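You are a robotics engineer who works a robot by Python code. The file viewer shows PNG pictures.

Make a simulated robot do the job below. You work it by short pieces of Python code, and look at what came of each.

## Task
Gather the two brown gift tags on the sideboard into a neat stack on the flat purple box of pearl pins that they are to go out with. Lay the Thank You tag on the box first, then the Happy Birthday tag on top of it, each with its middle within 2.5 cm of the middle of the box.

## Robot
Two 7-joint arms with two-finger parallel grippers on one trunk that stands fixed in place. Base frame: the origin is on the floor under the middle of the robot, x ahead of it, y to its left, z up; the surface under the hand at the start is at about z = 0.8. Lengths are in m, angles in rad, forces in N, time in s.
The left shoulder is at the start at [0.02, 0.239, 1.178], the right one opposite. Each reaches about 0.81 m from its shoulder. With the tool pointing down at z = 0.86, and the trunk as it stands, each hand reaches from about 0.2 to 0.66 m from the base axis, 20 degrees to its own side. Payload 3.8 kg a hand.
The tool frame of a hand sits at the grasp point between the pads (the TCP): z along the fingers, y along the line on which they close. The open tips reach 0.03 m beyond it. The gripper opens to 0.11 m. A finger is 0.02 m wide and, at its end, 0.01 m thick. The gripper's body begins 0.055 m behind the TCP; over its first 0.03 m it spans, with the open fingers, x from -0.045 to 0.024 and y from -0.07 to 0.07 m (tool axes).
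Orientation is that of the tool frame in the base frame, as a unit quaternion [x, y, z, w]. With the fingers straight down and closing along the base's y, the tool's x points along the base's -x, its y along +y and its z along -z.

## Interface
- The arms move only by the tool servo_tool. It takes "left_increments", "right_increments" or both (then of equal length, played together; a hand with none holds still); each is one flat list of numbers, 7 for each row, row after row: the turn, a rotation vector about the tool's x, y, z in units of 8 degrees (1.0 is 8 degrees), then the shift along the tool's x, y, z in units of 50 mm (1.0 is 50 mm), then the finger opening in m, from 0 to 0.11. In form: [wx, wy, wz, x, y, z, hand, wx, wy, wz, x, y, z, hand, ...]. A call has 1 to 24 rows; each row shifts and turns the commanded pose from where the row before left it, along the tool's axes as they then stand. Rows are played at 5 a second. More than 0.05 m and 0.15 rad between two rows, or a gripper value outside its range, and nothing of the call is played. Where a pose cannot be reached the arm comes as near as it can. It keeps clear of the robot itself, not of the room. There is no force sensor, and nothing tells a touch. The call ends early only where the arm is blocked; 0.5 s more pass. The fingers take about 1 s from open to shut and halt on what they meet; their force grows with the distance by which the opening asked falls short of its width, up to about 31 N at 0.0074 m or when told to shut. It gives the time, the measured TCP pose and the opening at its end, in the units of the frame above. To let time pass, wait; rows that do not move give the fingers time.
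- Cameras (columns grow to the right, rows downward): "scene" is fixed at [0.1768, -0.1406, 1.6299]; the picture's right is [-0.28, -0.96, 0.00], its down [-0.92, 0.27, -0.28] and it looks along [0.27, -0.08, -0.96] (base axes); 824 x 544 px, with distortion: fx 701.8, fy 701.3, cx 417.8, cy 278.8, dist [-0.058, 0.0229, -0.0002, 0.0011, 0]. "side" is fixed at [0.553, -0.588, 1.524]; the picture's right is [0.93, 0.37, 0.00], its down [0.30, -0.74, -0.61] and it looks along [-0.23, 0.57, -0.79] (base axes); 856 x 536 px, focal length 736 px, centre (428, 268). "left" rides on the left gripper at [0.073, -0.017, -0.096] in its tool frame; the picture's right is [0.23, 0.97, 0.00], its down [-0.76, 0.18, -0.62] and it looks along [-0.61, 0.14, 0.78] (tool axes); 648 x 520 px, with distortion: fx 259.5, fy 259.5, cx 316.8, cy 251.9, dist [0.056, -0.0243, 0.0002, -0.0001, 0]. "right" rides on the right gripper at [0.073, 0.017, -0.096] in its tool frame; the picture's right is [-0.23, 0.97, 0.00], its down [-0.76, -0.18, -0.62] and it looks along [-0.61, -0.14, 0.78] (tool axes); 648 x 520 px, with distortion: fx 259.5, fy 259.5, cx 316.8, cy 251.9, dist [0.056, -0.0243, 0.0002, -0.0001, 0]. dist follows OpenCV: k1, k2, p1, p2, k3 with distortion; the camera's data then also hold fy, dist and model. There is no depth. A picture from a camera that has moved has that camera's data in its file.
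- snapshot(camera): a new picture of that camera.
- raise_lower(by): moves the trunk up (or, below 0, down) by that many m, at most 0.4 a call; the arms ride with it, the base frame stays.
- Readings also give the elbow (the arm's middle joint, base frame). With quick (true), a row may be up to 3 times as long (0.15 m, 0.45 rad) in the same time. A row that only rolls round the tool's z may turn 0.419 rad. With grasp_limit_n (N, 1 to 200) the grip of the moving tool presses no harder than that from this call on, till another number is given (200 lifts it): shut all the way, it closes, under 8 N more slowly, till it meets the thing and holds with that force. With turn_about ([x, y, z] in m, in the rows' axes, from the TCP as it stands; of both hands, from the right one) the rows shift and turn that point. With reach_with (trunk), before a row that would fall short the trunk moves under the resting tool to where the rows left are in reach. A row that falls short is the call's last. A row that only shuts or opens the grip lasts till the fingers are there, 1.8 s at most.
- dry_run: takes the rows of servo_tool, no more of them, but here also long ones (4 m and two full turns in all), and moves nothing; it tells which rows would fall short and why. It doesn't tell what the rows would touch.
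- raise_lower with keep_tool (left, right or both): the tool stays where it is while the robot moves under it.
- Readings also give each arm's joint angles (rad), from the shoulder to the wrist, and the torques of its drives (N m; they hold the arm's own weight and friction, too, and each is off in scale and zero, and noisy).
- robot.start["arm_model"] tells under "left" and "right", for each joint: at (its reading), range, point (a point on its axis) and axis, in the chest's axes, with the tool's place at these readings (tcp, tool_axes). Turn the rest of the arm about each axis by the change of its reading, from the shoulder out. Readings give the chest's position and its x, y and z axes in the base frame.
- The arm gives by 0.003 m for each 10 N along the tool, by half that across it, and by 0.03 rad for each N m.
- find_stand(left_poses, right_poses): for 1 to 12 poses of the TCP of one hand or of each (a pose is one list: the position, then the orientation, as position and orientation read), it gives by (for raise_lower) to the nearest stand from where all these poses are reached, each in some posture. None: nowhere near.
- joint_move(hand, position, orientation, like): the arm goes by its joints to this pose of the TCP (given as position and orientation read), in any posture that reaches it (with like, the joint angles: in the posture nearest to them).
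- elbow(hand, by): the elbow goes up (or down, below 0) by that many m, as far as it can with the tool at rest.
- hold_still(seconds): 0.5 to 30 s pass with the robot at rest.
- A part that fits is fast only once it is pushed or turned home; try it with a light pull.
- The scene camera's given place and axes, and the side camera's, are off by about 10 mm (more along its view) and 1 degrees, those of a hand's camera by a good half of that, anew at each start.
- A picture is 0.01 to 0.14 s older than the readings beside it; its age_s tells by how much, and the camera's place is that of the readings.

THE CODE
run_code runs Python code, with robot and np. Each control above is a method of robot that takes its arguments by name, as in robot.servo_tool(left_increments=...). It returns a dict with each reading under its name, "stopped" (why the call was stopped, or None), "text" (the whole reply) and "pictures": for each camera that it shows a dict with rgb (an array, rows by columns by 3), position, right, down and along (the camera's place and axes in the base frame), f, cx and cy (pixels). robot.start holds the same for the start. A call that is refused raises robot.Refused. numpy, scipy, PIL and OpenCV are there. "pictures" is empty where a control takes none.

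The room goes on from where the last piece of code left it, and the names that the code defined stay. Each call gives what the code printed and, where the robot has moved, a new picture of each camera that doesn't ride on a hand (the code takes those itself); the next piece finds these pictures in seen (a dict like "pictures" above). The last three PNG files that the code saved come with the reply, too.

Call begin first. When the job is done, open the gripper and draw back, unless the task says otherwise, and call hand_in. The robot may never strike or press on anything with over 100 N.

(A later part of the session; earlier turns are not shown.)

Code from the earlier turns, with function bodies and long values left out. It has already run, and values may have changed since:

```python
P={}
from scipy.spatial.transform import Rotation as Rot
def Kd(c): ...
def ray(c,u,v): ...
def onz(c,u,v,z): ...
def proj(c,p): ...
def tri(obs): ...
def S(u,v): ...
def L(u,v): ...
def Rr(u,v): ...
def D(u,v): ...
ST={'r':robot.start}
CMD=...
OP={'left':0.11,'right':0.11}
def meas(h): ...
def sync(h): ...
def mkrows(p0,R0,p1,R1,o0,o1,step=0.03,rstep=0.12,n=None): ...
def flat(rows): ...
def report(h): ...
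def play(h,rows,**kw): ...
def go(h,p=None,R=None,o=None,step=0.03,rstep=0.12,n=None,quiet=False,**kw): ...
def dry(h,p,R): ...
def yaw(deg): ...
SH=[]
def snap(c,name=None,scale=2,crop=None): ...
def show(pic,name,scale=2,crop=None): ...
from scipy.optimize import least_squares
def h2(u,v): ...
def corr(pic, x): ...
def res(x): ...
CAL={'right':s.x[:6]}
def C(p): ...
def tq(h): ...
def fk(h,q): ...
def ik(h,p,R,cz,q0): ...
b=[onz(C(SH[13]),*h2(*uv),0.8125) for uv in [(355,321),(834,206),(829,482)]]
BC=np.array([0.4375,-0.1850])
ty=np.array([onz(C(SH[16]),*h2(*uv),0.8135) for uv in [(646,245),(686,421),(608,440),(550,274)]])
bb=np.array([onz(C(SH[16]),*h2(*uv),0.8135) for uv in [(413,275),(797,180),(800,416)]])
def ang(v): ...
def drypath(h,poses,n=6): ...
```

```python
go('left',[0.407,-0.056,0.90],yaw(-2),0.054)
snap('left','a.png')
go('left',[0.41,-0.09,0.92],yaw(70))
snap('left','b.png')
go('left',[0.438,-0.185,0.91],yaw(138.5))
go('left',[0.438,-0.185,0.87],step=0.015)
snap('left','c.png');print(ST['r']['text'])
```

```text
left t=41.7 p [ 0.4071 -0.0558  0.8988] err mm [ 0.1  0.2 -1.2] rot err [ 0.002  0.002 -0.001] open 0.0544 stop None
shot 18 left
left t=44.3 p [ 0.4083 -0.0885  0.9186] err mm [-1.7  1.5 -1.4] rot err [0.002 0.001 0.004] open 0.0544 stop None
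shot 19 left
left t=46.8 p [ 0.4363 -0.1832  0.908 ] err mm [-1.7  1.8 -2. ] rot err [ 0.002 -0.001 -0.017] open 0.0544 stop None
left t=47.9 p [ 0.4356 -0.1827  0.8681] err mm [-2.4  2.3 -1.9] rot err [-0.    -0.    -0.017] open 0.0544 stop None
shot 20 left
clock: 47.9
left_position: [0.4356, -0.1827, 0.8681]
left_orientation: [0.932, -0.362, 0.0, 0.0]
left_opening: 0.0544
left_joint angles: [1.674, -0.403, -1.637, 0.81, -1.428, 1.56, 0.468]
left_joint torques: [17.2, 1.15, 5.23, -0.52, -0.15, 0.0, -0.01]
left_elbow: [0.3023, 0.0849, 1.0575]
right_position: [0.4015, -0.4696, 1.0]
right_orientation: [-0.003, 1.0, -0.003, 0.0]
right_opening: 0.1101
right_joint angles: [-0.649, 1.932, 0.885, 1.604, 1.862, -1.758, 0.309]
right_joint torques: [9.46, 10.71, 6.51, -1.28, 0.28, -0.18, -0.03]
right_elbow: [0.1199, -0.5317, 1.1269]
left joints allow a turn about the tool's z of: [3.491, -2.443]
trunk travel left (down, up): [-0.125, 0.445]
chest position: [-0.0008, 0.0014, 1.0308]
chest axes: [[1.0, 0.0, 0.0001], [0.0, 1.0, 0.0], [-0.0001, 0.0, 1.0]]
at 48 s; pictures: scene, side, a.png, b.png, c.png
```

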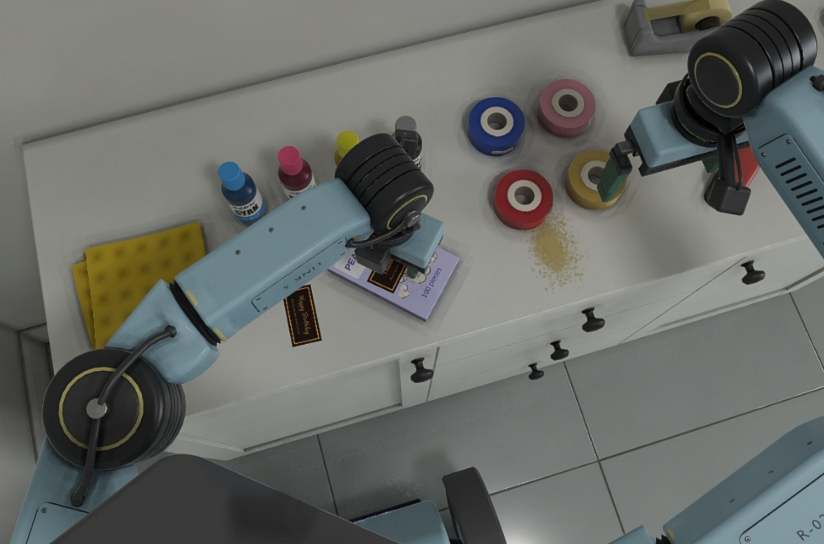

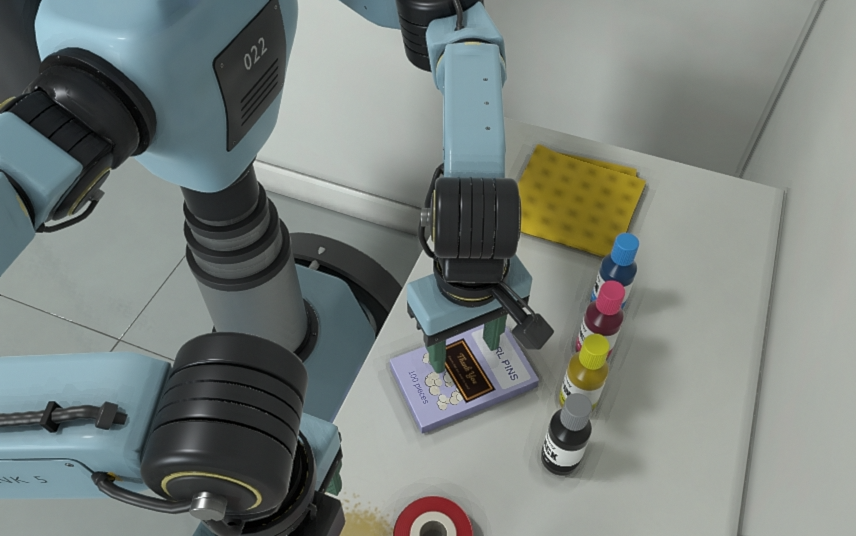

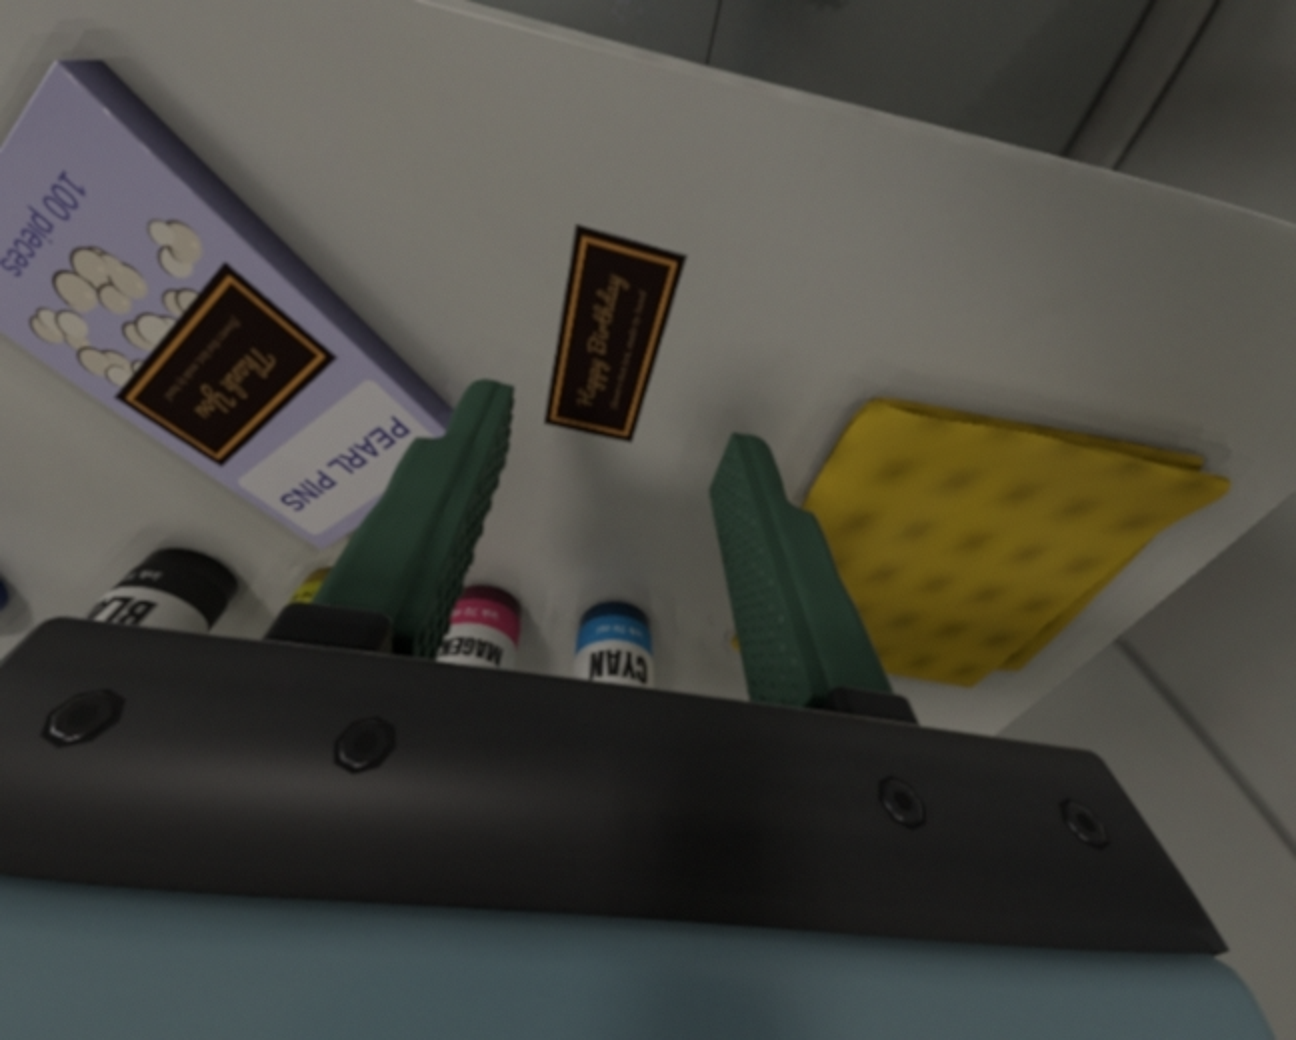

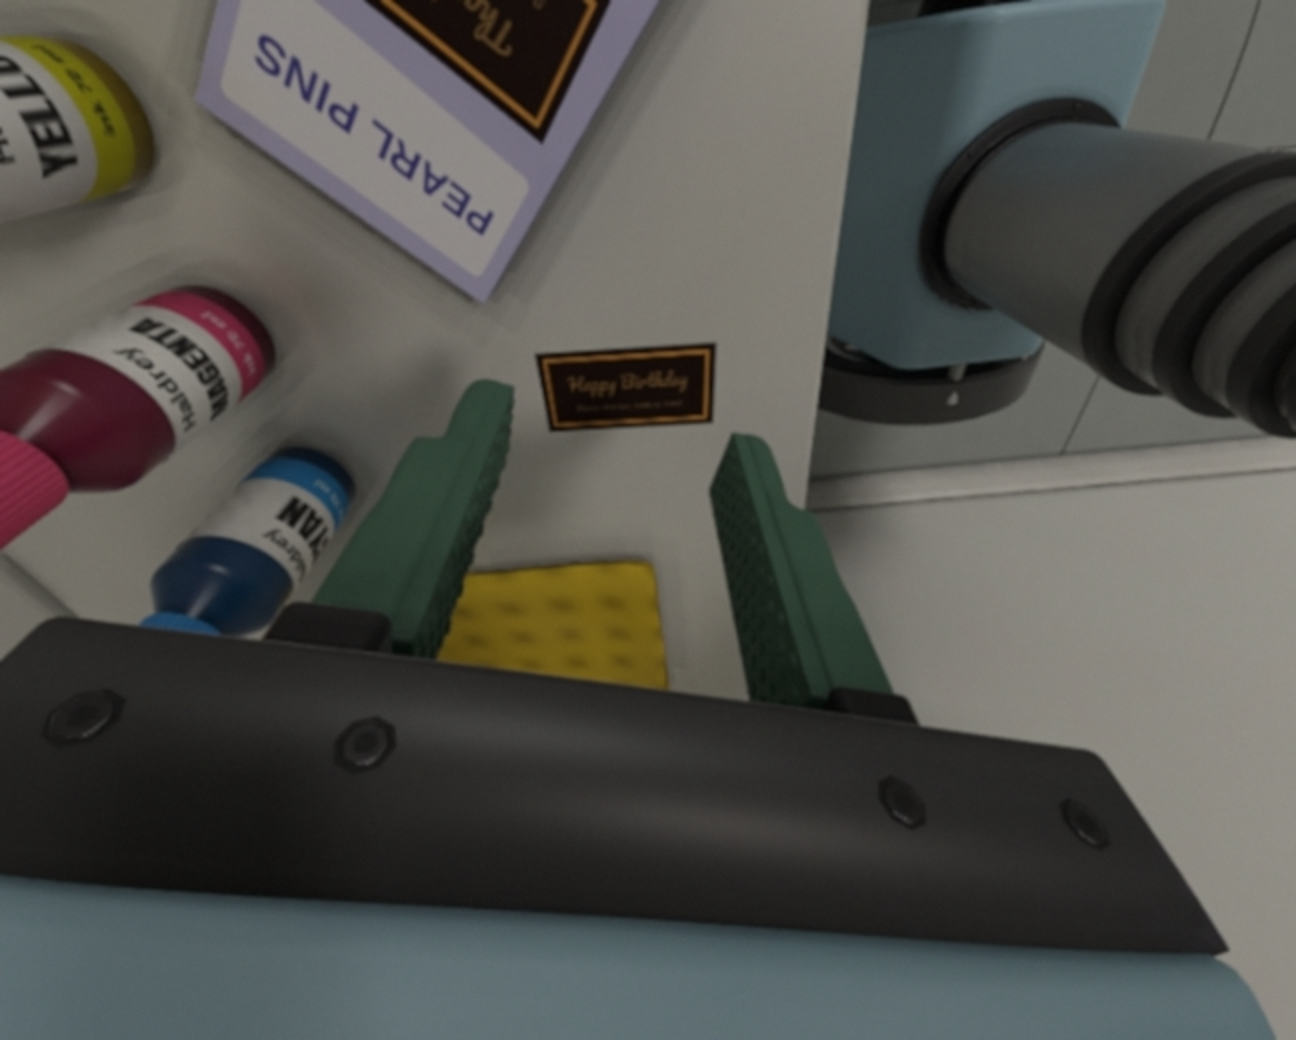

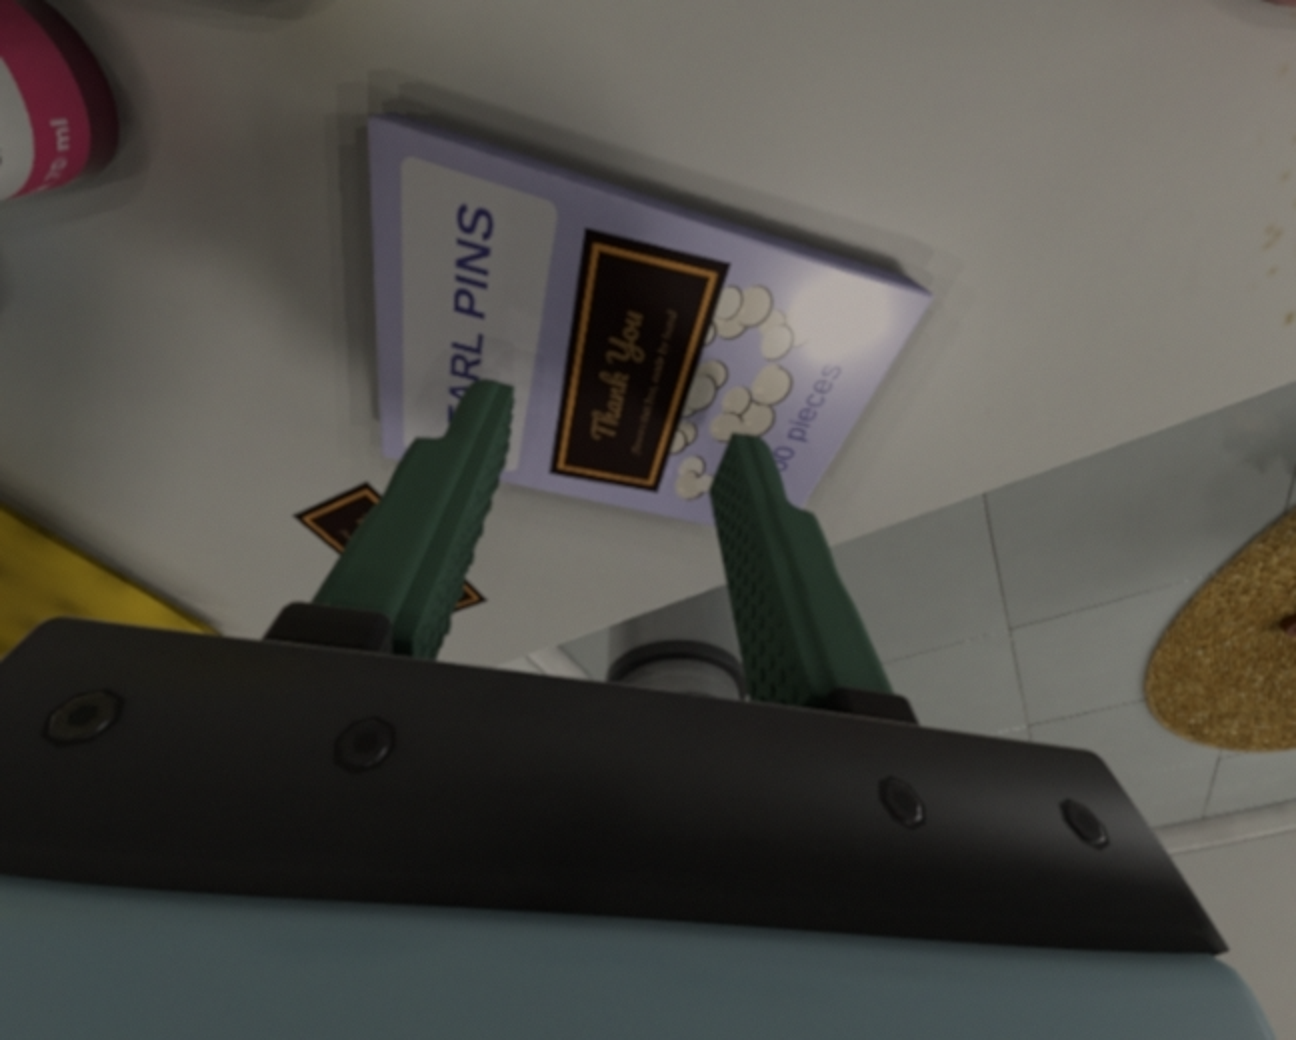

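```python
OBSL=[(P['left'],{'HB1':(545,255),'HB2':(486,237),'HB3':(501,92),'HB4':(567,117),'B1':(338,325),'B2':(114,101),'B4':(440,250)}),
(SH[17],{'HB1':(582,335),'HB2':(509,315),'HB3':(534,132),'HB4':(622,164),'T1':(333,236),'T2':(233,336),'T3':(148,265),'T4':(247,148),'B4':(445,335)}),
(SH[18],{'HB1':(632,441),'HB2':(544,424),'HB3':(578,224),'HB4':(687,256),'T1':(336,357),'T2':(222,465),'T3':(116,396),'T4':(226,263),'B1':(319,548),'B3':(58,61)}),
(SH[19],{'HB1':(549,431),'HB2':(535,354),'HB3':(716,343),'HB4':(713,422),'T1':(543,143),'B1':(196,99),'B4':(484,302)}),
(SH[20],{'HB1':(294,516),'HB2':(367,482),'HB4':(486,600),'T1':(550,473),'T2':(586,228),'T3':(730,263),'T4':(657,491),'B1':(369,119),'B2':(931,294)})]
nl=sorted({k for _,o in OBSL for k in o})
X0=np.array([onz(*[(p,*h2(*o[k])) for p,o in OBSL if k in o][0],0.8 if k[0]=='H' else 0.816) for k in nl])
def resl(x):
    X=dict(zip(nl,x[6:].reshape(-1,3)));r=[]
    for p,o in OBSL:
        q=corr(p,x[:6])
        for k,uv in o.items(): r+=list(proj(q,X[k])[0]-h2(*uv))
    r+=list(x[:3]/0.01*0.5)+list(x[3:6]/0.005*0.5)
    r+=[(X[k][2]-(0.8003 if k[0]=='H' else 0.816))*3000 for k in nl]
    return np.array(r)
s=least_squares(resl,np.r_[np.zeros(6),X0.ravel()])
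CAL['left']=s.x[:6];print(CAL['left'],np.sqrt(np.mean(s.fun**2)))
XL=dict(zip(nl,s.x[6:].reshape(-1,3)))
for t in ['HB','T','B']:
    c=np.array([XL[t+str(i)] for i in (1,2,3,4)]);print(t,c.mean(0),[round(float(np.linalg.norm(c[i]-c[(i+1)%4])),4) for i in range(4)],[ang(c[(i+1)%4]-c[i]) for i in range(4)])
go('left',[0.436,-0.18,0.90])
go('left',[0.407,-0.056,0.90],yaw(-2))
go('left',[0.407,-0.056,0.85],step=0.015)
snap('left','a.png',4,(190,120,430,320));
```

```text
[-0.0141 -0.013   0.0081  0.0065 -0.0051  0.0062] 3.0229702364833932
HB [ 0.4115 -0.0596  0.8001] [0.0368, 0.0744, 0.0327, 0.0754] [-93.7, 176.2, 87.9, -0.6]
T [ 0.4401 -0.1873  0.8162] [0.0745, 0.0369, 0.0741, 0.036] [-42.2, -132.9, 137.1, 47.7]
B [ 0.4386 -0.1871  0.816 ] [0.1384, 0.0902, 0.14, 0.0903] [-135.7, 135.6, 44.4, -45.4]
left t=48.7 p [ 0.4356 -0.1776  0.8983] err mm [-0.4  2.4 -1.7] rot err [-0.    -0.    -0.017] open 0.0544 stop None
left t=53.4 p [ 0.4071 -0.0522  0.8982] err mm [ 0.1  3.8 -1.8] rot err [-0.002  0.002 -0.013] open 0.0544 stop None
left t=54.6 p [ 0.4072 -0.0526  0.8463] err mm [ 0.2  3.4 -3.7] rot err [-0.002  0.    -0.013] open 0.0544 stop None
shot 21 left
at 55 s; pictures: scene, side, a.png
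```

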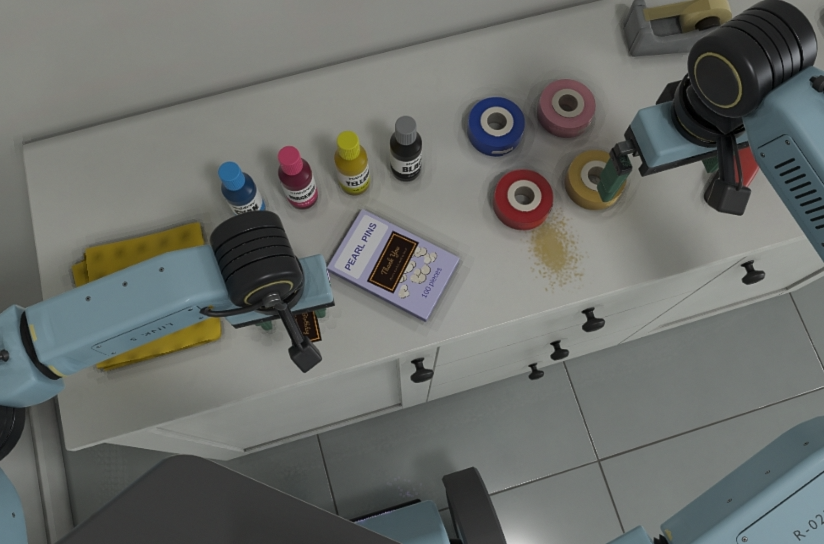

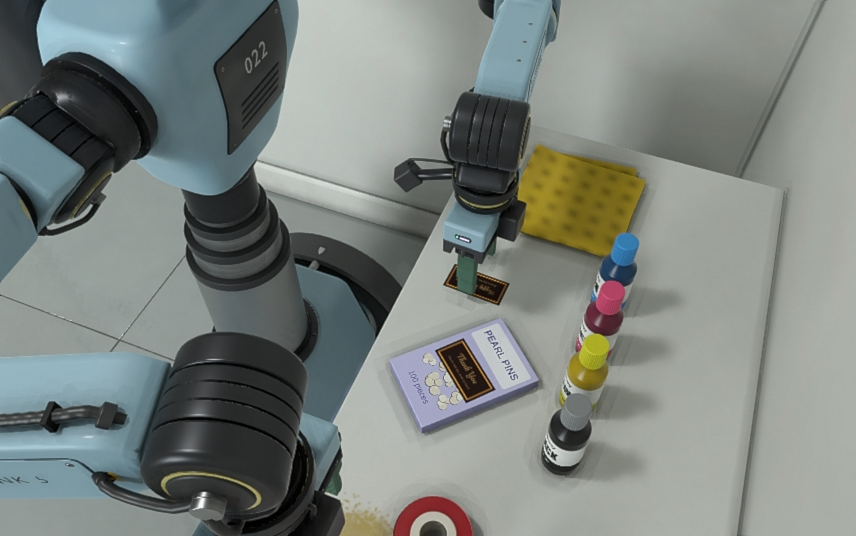

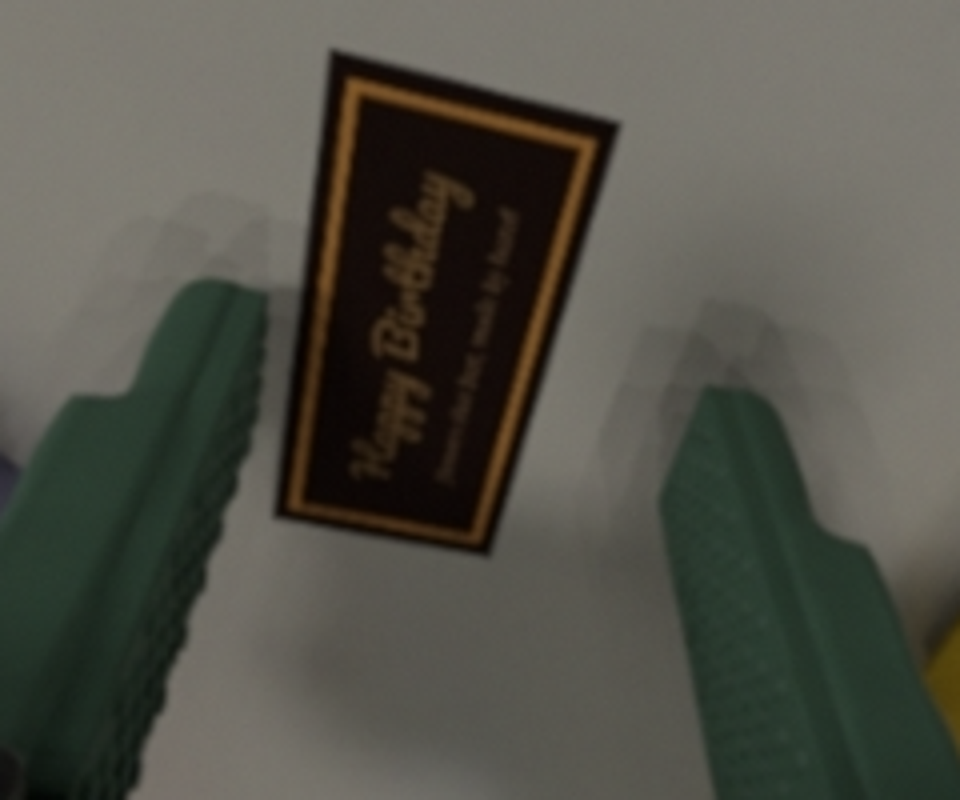

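```python
OBSL[4][1]['HB3']=OBSL[4][1].pop('HB4')
def c4(u,v,x0=190,y0=120,k=4): return (x0+(u+.5)/k-.5,y0+(v+.5)/k-.5)
def as2(uv): return (uv[0]*2+.5,uv[1]*2+.5)
OBSL.append((SH[21],{'HB1':as2(c4(490,556)),'HB2':as2(c4(274,517)),'HB3':as2(c4(331,48)),'HB4':as2(c4(623,123))}))
s=least_squares(resl,s.x)
CAL['left']=s.x[:6];print(CAL['left'],np.sqrt(np.mean(s.fun**2)))
XL=dict(zip(nl,s.x[6:].reshape(-1,3)))
for t in ['HB','T','B']:
    c=np.array([XL[t+str(i)] for i in (1,2,3,4)]);print(t,c.mean(0),[round(float(np.linalg.norm(c[i]-c[(i+1)%4])),4) for i in range(4)],[ang(c[(i+1)%4]-c[i]) for i in range(4)])
c=np.array([onz(C(SH[21]),*h2(*OBSL[-1][1]['HB%d'%i]),0.8003) for i in (1,2,3,4)]);print(c.mean(0),[ang(c[(i+1)%4]-c[i]) for i in range(4)])
# fingertip check: inner tip corners in the tool frame
tp,tR=SH[21]['tp'],SH[21]['tR']
for uv in [(269,293),(706,388),(659,497)]:
    print(tR.inv().apply(onz(C(SH[21]),*c4(*uv),tp[2]-0.03)-tp))
```

```text
[ 0.0076  0.0017  0.0066  0.0028 -0.0016  0.0121] 0.8731369277104135
HB [ 0.4115 -0.0592  0.8002] [0.0356, 0.0721, 0.0357, 0.0718] [-93.0, 176.5, 86.5, -3.6]
T [ 0.4406 -0.1842  0.8161] [0.0715, 0.0357, 0.0711, 0.0351] [-42.0, -131.9, 137.5, 48.8]
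B [ 0.4391 -0.1844  0.816 ] [0.1361, 0.0863, 0.1367, 0.0876] [-135.0, 134.8, 45.5, -45.6]
[ 0.4103 -0.0592  0.8003] [-93.2, 176.8, 86.6, -3.7]
[ 0.0079 -0.0262  0.0301]
[0.0072 0.0289 0.0299]
[-0.0105  0.0285  0.0299]
at 55 s; pictures: none, as the robot has not moved
```

```python
sync('left')
HBC=np.array([0.409,-0.060])
go('left',[*HBC,0.842],yaw(-3.3),0.048,step=0.005)
go('left',[*HBC,0.836],step=0.003);print(tq('left'))
e0=meas('left')[0][2]-0.836
for z in np.arange(0.834,0.8255,-0.001):
    go('left',[*HBC,z]); print('   ',tq('left'))
    if meas('left')[0][2]-z>max(e0,0)+0.0011 and meas('left')[0][2]<0.8315: break
snap('left','a.png',4,(190,140,430,340));
```

```text
left t=55.3 p [ 0.4098 -0.0606  0.844 ] err mm [ 0.8 -0.6  2. ] rot err [0.    0.002 0.002] open 0.0481 stop None
left t=56.1 p [ 0.4095 -0.0599  0.8376] err mm [0.5 0.1 1.6] rot err [ 0.     0.002 -0.   ] open 0.0481 stop None
[17.62  0.24  7.44  0.04 -0.07  0.06 -0.05]
left t=56.6 p [ 0.4088 -0.0598  0.8356] err mm [-0.2  0.2  1.6] rot err [ 0.     0.002 -0.   ] open 0.0481 stop None
    [17.68  0.09  7.39  0.22 -0.06  0.   -0.01]
left t=57.1 p [ 0.4095 -0.0595  0.8342] err mm [0.5 0.5 1.2] rot err [ 0.     0.002 -0.   ] open 0.0481 stop None
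    [17.41  0.39  7.02  0.21 -0.07  0.02  0.01]
left t=57.4 p [ 0.4095 -0.0595  0.8341] err mm [0.5 0.5 2.1] rot err [ 0.     0.002 -0.   ] open 0.0481 stop None
    [18.22  0.55  7.37  0.25 -0.04  0.11 -0.05]
left t=57.8 p [ 0.4094 -0.0605  0.8333] err mm [ 0.4 -0.5  2.3] rot err [ 0.     0.002 -0.   ] open 0.0481 stop None
    [17.61  0.46  7.76 -0.03 -0.09  0.03 -0.06]
left t=58.2 p [ 0.4094 -0.0597  0.8328] err mm [0.4 0.3 2.8] rot err [ 0.     0.002 -0.   ] open 0.0481 stop None
    [17.51  0.69  7.36  0.08 -0.07  0.03 -0.02]
left t=58.6 p [ 0.4097 -0.0594  0.8315] err mm [0.7 0.6 2.5] rot err [ 0.     0.002 -0.   ] open 0.0481 stop None
    [17.88  0.98  7.53  0.62 -0.11  0.06 -0.08]
left t=59.1 p [ 0.4099 -0.0589  0.8296] err mm [0.9 1.1 1.6] rot err [ 0.     0.002 -0.   ] open 0.0481 stop None
    [17.56  0.18  7.25  0.26  0.    0.13  0.  ]
left t=59.5 p [ 0.4099 -0.0589  0.8296] err mm [0.9 1.1 2.6] rot err [ 0.     0.002 -0.   ] open 0.0481 stop None
    [16.06  0.07  6.4  -0.19 -0.18  0.   -0.01]
left t=59.9 p [ 0.4099 -0.0589  0.8295] err mm [0.9 1.1 3.5] rot err [ 0.002  0.002 -0.   ] open 0.0481 stop None
    [15.43 -0.06  5.83 -0.14 -0.13 -0.02 -0.03]
shot 22 left
at 60 s; pictures: scene, side, a.png
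```

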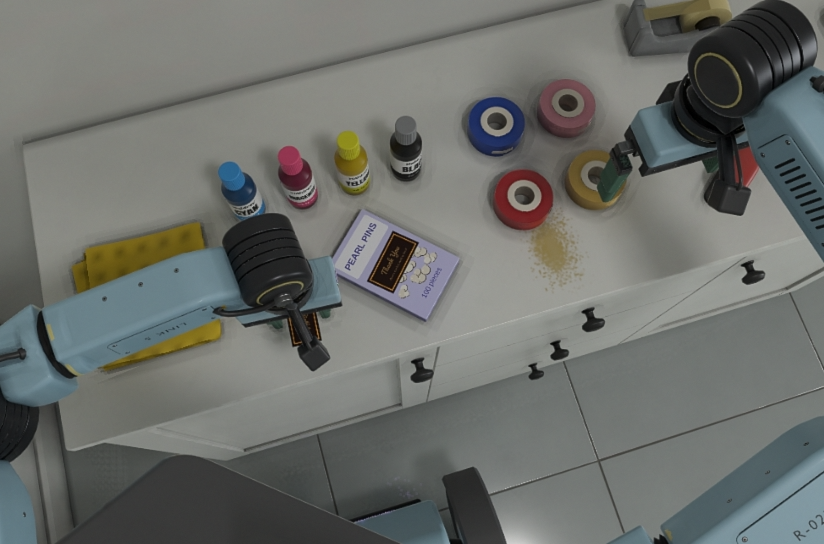

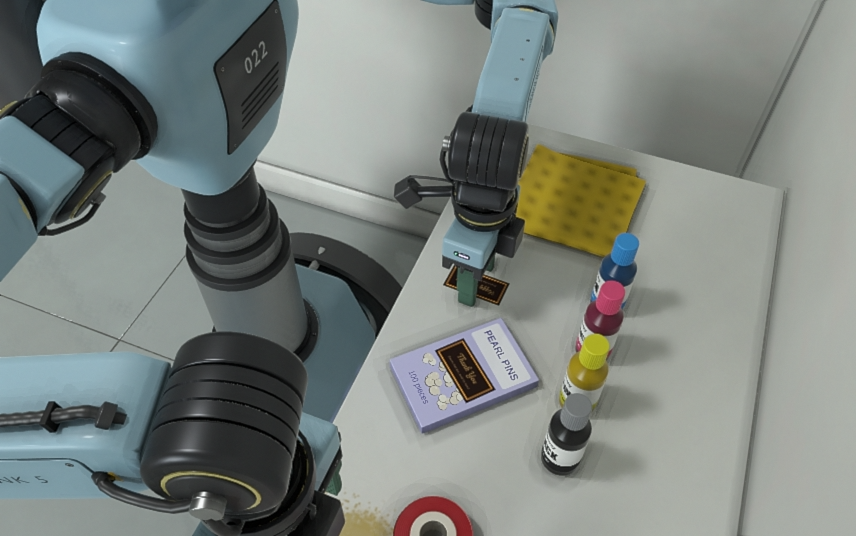

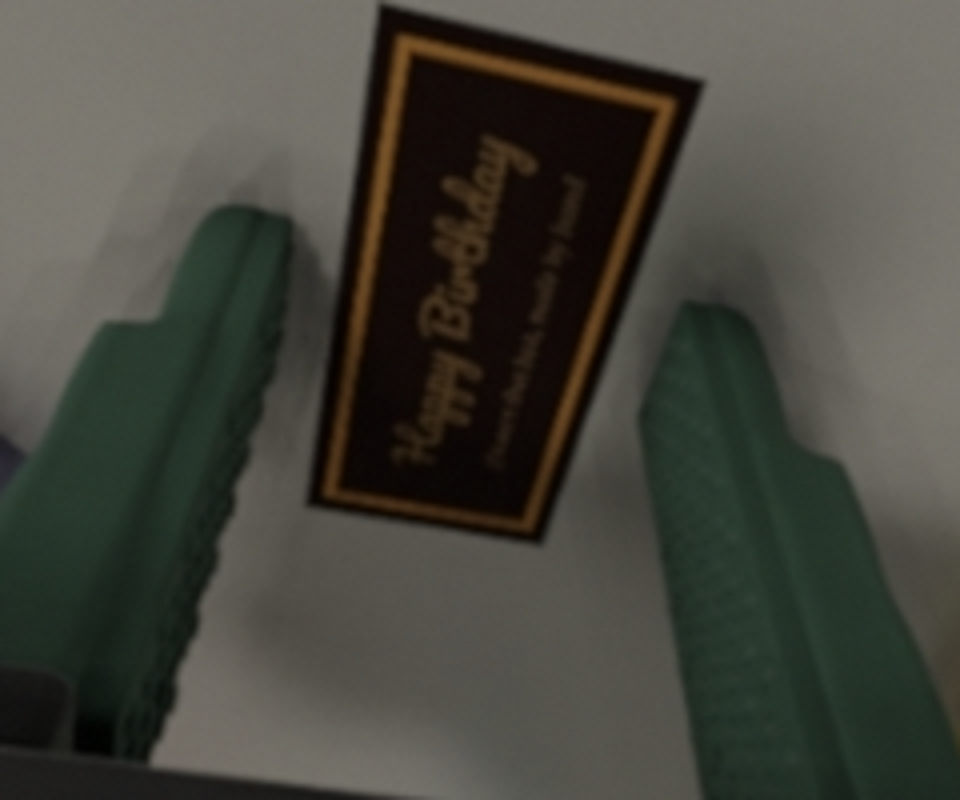

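```python
go('left',[*HBC,0.8264]);print(tq('left'))
go('left',o=0.041,grasp_limit_n=4)
go('left',o=0.032,grasp_limit_n=4); print(tq('left'))
ST['r']=robot.hold_still(seconds=1.0); report('left')
snap('left','a.png',4,(190,120,430,320));
```

```text
left t=60.2 p [ 0.4099 -0.0589  0.8295] err mm [0.9 1.1 3.1] rot err [ 0.002  0.002 -0.   ] open 0.0481 stop None
[16.12  0.16  6.06  0.37 -0.02 -0.02 -0.02]
left t=60.8 p [ 0.4099 -0.059   0.8295] err mm [0.9 1.  3.1] rot err [ 0.002  0.002 -0.   ] open 0.0422 stop None
left t=61.6 p [ 0.4098 -0.0589  0.8295] err mm [0.8 1.1 3.1] rot err [ 0.002  0.002 -0.   ] open 0.0369 stop None
[15.66  0.12  5.9  -0.06 -0.11  0.02 -0.06]
left t=62.6 p [ 0.4099 -0.0589  0.8295] err mm [0.9 1.1 3.1] rot err [ 0.002  0.002 -0.   ] open 0.0369 stop None
shot 23 left
at 63 s; pictures: scene, side, a.png
```

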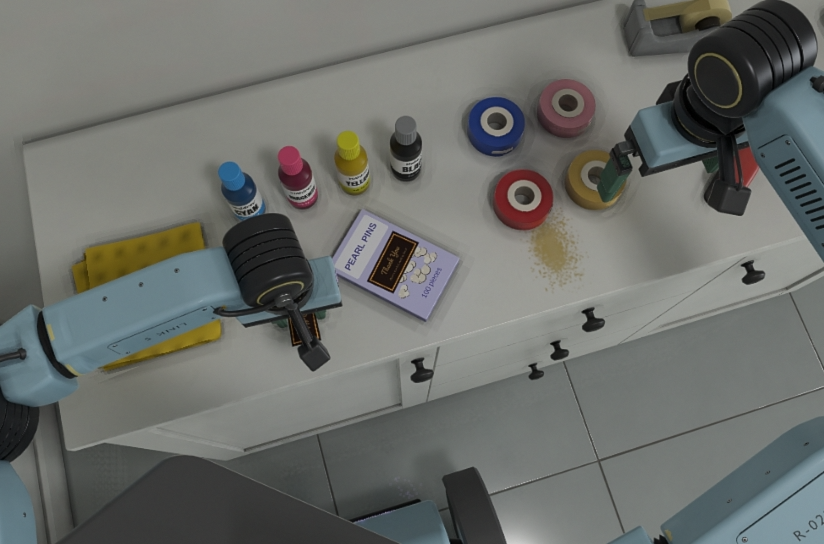

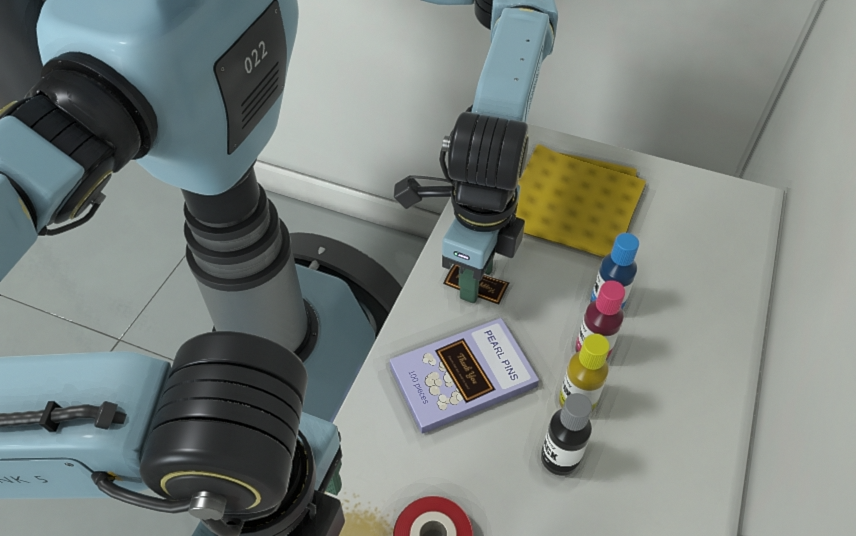

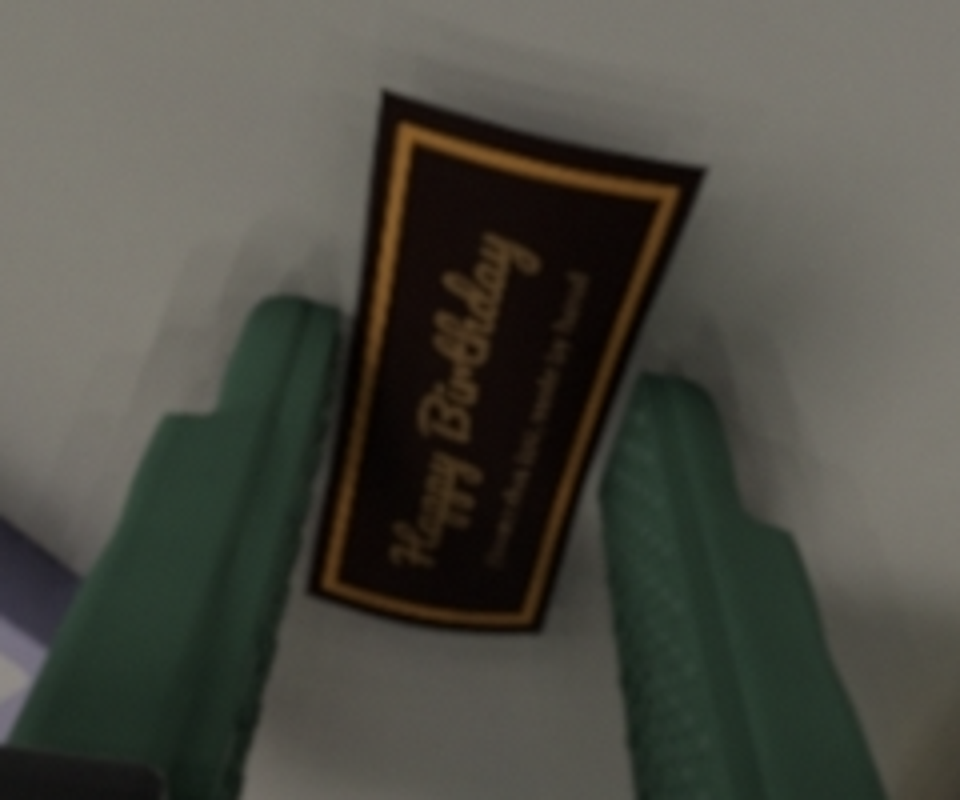

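```python
OP['left']=0.0351
go('left',[*HBC,0.833],step=0.002,grasp_limit_n=3)
go('left',[*HBC,0.845],step=0.004)
snap('left','a.png',4,(190,120,430,320))
go('left',[*HBC,0.872],step=0.007)
snap('left','b.png',4,(190,120,430,320));
```

```text
left t=63.7 p [ 0.4093 -0.061   0.8354] err mm [ 0.3 -1.   2.4] rot err [ 0.002 -0.    -0.   ] open 0.0365 stop None
left t=64.7 p [ 0.4094 -0.0604  0.8466] err mm [ 0.4 -0.4  1.6] rot err [ 0.002  0.002 -0.   ] open 0.0365 stop None
shot 24 left
left t=65.9 p [ 0.4099 -0.0596  0.872 ] err mm [0.9 0.4 0. ] rot err [ 0.002  0.002 -0.   ] open 0.0365 stop None
shot 25 left
at 66 s; pictures: scene, side, a.png, b.png
```

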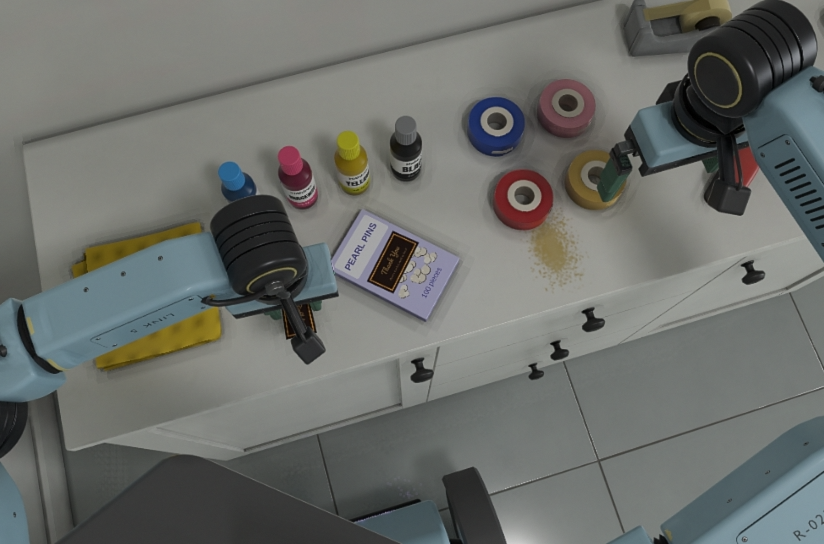

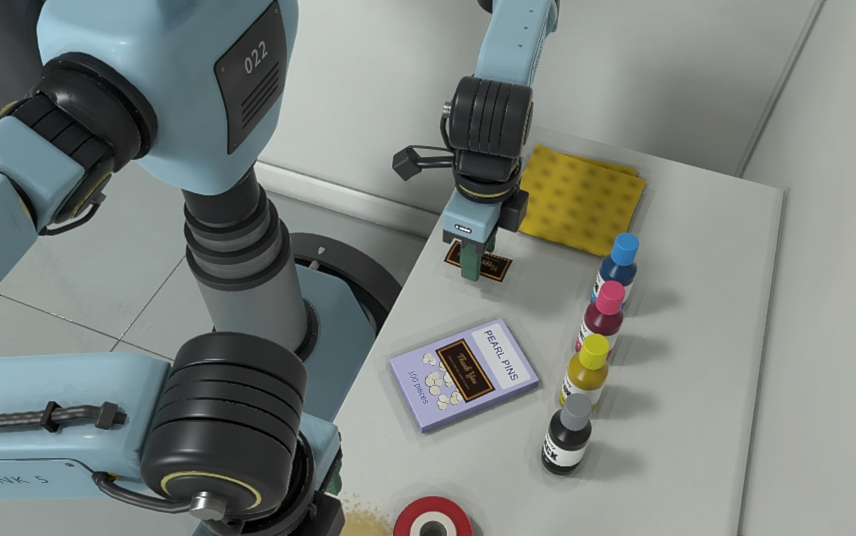

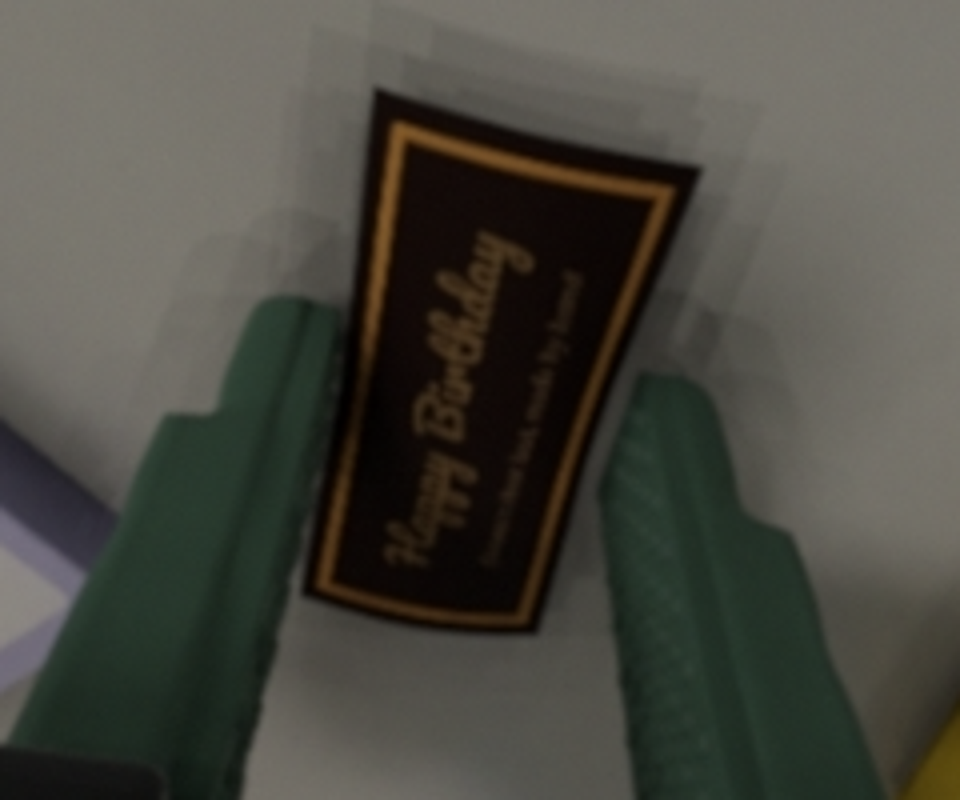

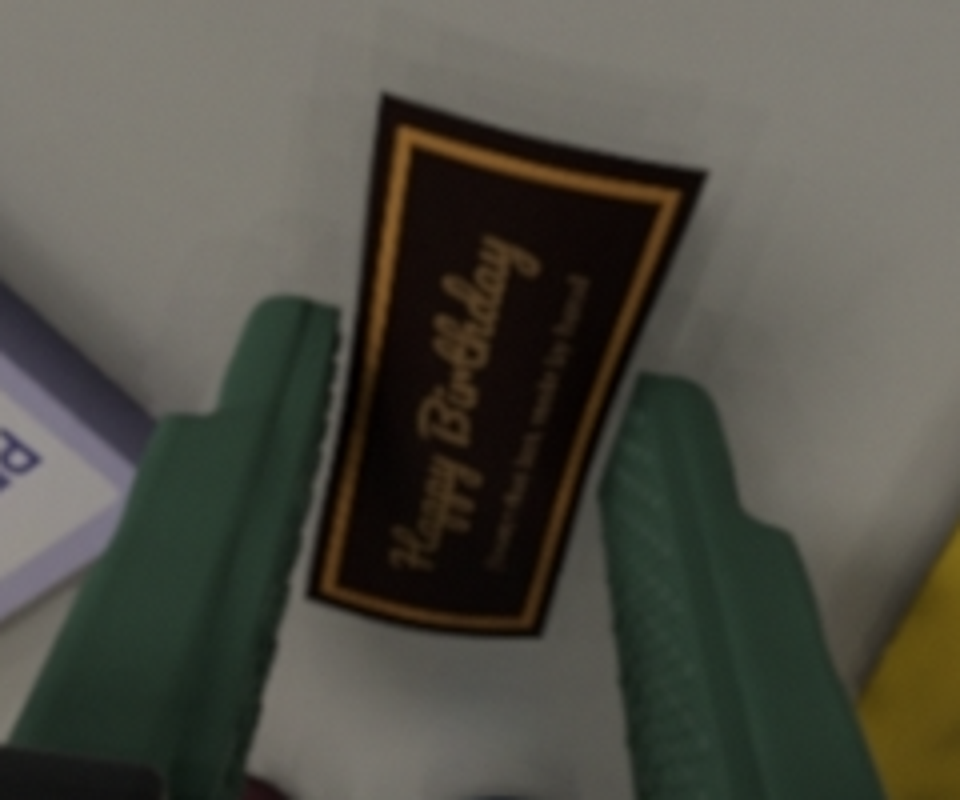

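```python
RP=yaw(138)*Rot.from_euler('y',2,degrees=True)
drypath('left',[([0.42,-0.12,0.878],yaw(70)),([0.439,-0.185,0.878],RP),([0.439,-0.185,0.845],RP)])
go('left',[0.42,-0.12,0.878],yaw(70),step=0.012,rstep=0.08)
go('left',[0.439,-0.185,0.878],RP,step=0.012,rstep=0.08)
print(ST['r']['text'])
snap('left','a.png',3,(150,70,490,340));
```

```text
every row is in reach
left t=69.5 p [ 0.4206 -0.1195  0.8808] err mm [0.6 0.5 2.8] rot err [-0.006  0.001 -0.002] open 0.0365 stop None
left t=72.8 p [ 0.439  -0.1868  0.8812] err mm [ 0.  -1.8  3.2] rot err [ 0.001  0.    -0.003] open 0.0363 stop None
clock: 72.8
left_position: [0.439, -0.1868, 0.8812]
left_orientation: [0.933, -0.36, 0.016, 0.006]
left_opening: 0.0363
left_joint angles: [1.681, -0.393, -1.574, 0.827, -1.482, 1.578, 0.483]
left_joint torques: [17.68, 2.12, 5.08, -0.17, -0.15, 0.03, -0.06]
left_elbow: [0.3044, 0.0892, 1.0563]
right_position: [0.4016, -0.4696, 0.9999]
right_orientation: [-0.003, 1.0, -0.003, 0.0]
right_opening: 0.1101
right_joint angles: [-0.644, 1.939, 0.887, 1.595, 1.868, -1.766, 0.307]
right_joint torques: [9.45, 10.42, 6.56, -1.28, 0.29, -0.17, -0.05]
right_elbow: [0.1189, -0.5325, 1.123]
left joints allow a turn about the tool's z of: [3.491, -2.443]
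trunk travel left (down, up): [-0.125, 0.445]
chest position: [0.0005, -0.001, 1.0254]
chest axes: [[1.0, 0.0, 0.0], [0.0, 1.0, 0.0001], [0.0, -0.0001, 1.0]]
shot 26 left
at 73 s; pictures: scene, side, a.png
```

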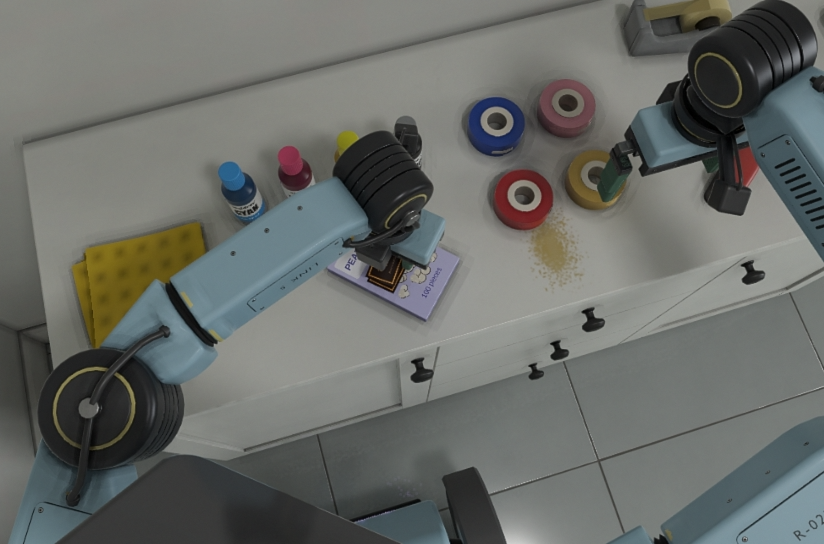

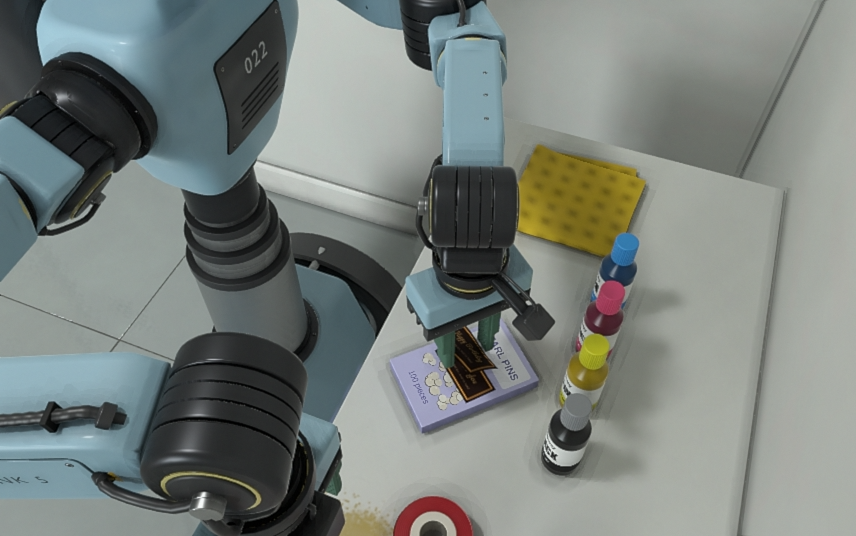

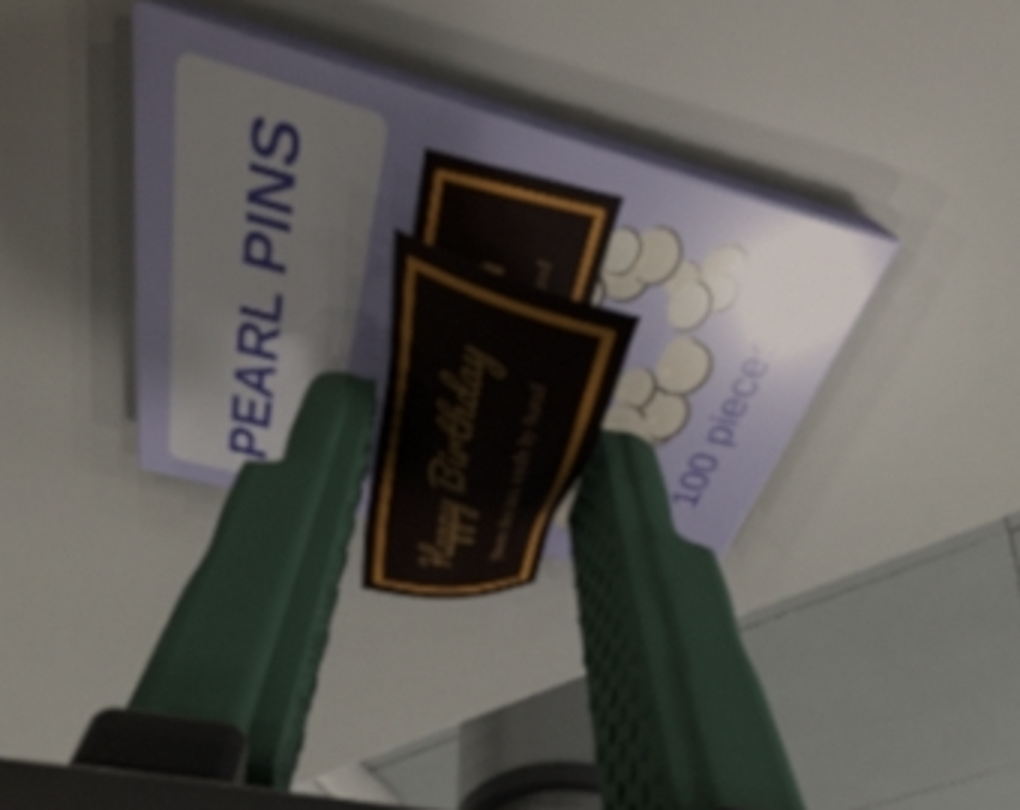

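```python
show(seen['side'],'b.png',8,(410,300,540,420))
p=C(SH[26]);tp,tR=SH[26]['tp'],SH[26]['tR']
def c3(u,v): return c4(u,v,150,70,3)
def fit(pic,uvs,w=0.0352,l=0.072):
    obj=np.array([[l/2,-w/2,0],[l/2,w/2,0],[-l/2,w/2,0],[-l/2,-w/2,0]])
    tp,tR=pic['tp'],pic['tR']
    def f(x):
        q=Rot.from_rotvec(x[:3]).apply(obj)+x[3:]
        return np.r_[(proj(C(pic),tR.apply(q)+tp)-np.array(uvs)).ravel()]
    s=least_squares(f,[0,0,0,0,0,0.029])
    print('rot deg',np.degrees(s.x[:3]),'pos',s.x[3:],'rms',np.sqrt(np.mean(s.fun**2)));print(Rot.from_rotvec(s.x[:3]).apply(obj)+s.x[3:])
fit(SH[25],[c4(382,92),c4(709,172),c4(542,637),c4(307,598)])
fit(SH[26],[c3(396,230),c3(638,318),c3(534,581),c3(362,587)])
for uv in [(427,148),(622,198)]: print(onz(p,*c3(*uv),0.816))
print(XL['T2'],XL['T3'])
show(SH[26],'a.png',7,(240,110,400,290))
```

```text
rot deg [-0.0969  0.8226  0.2671] pos [-0.0029  0.      0.0254] rms 0.0728337443134994
[[ 0.0332 -0.0174  0.0249]
 [ 0.033   0.0178  0.0248]
 [-0.039   0.0175  0.0259]
 [-0.0388 -0.0177  0.0259]]
rot deg [-0.8829 11.5787 -0.8972] pos [-0.0035 -0.0032  0.0311] rms 4.09331542851269
[[ 0.0315 -0.0214  0.0241]
 [ 0.032   0.0138  0.0235]
 [-0.0385  0.015   0.038 ]
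 [-0.039  -0.0202  0.0386]]
[ 0.4807 -0.1967  0.816 ]
[ 0.4565 -0.2231  0.816 ]
[ 0.4789 -0.1949  0.8161] [ 0.455  -0.2215  0.8161]
at 73 s; pictures: b.png, a.png
```

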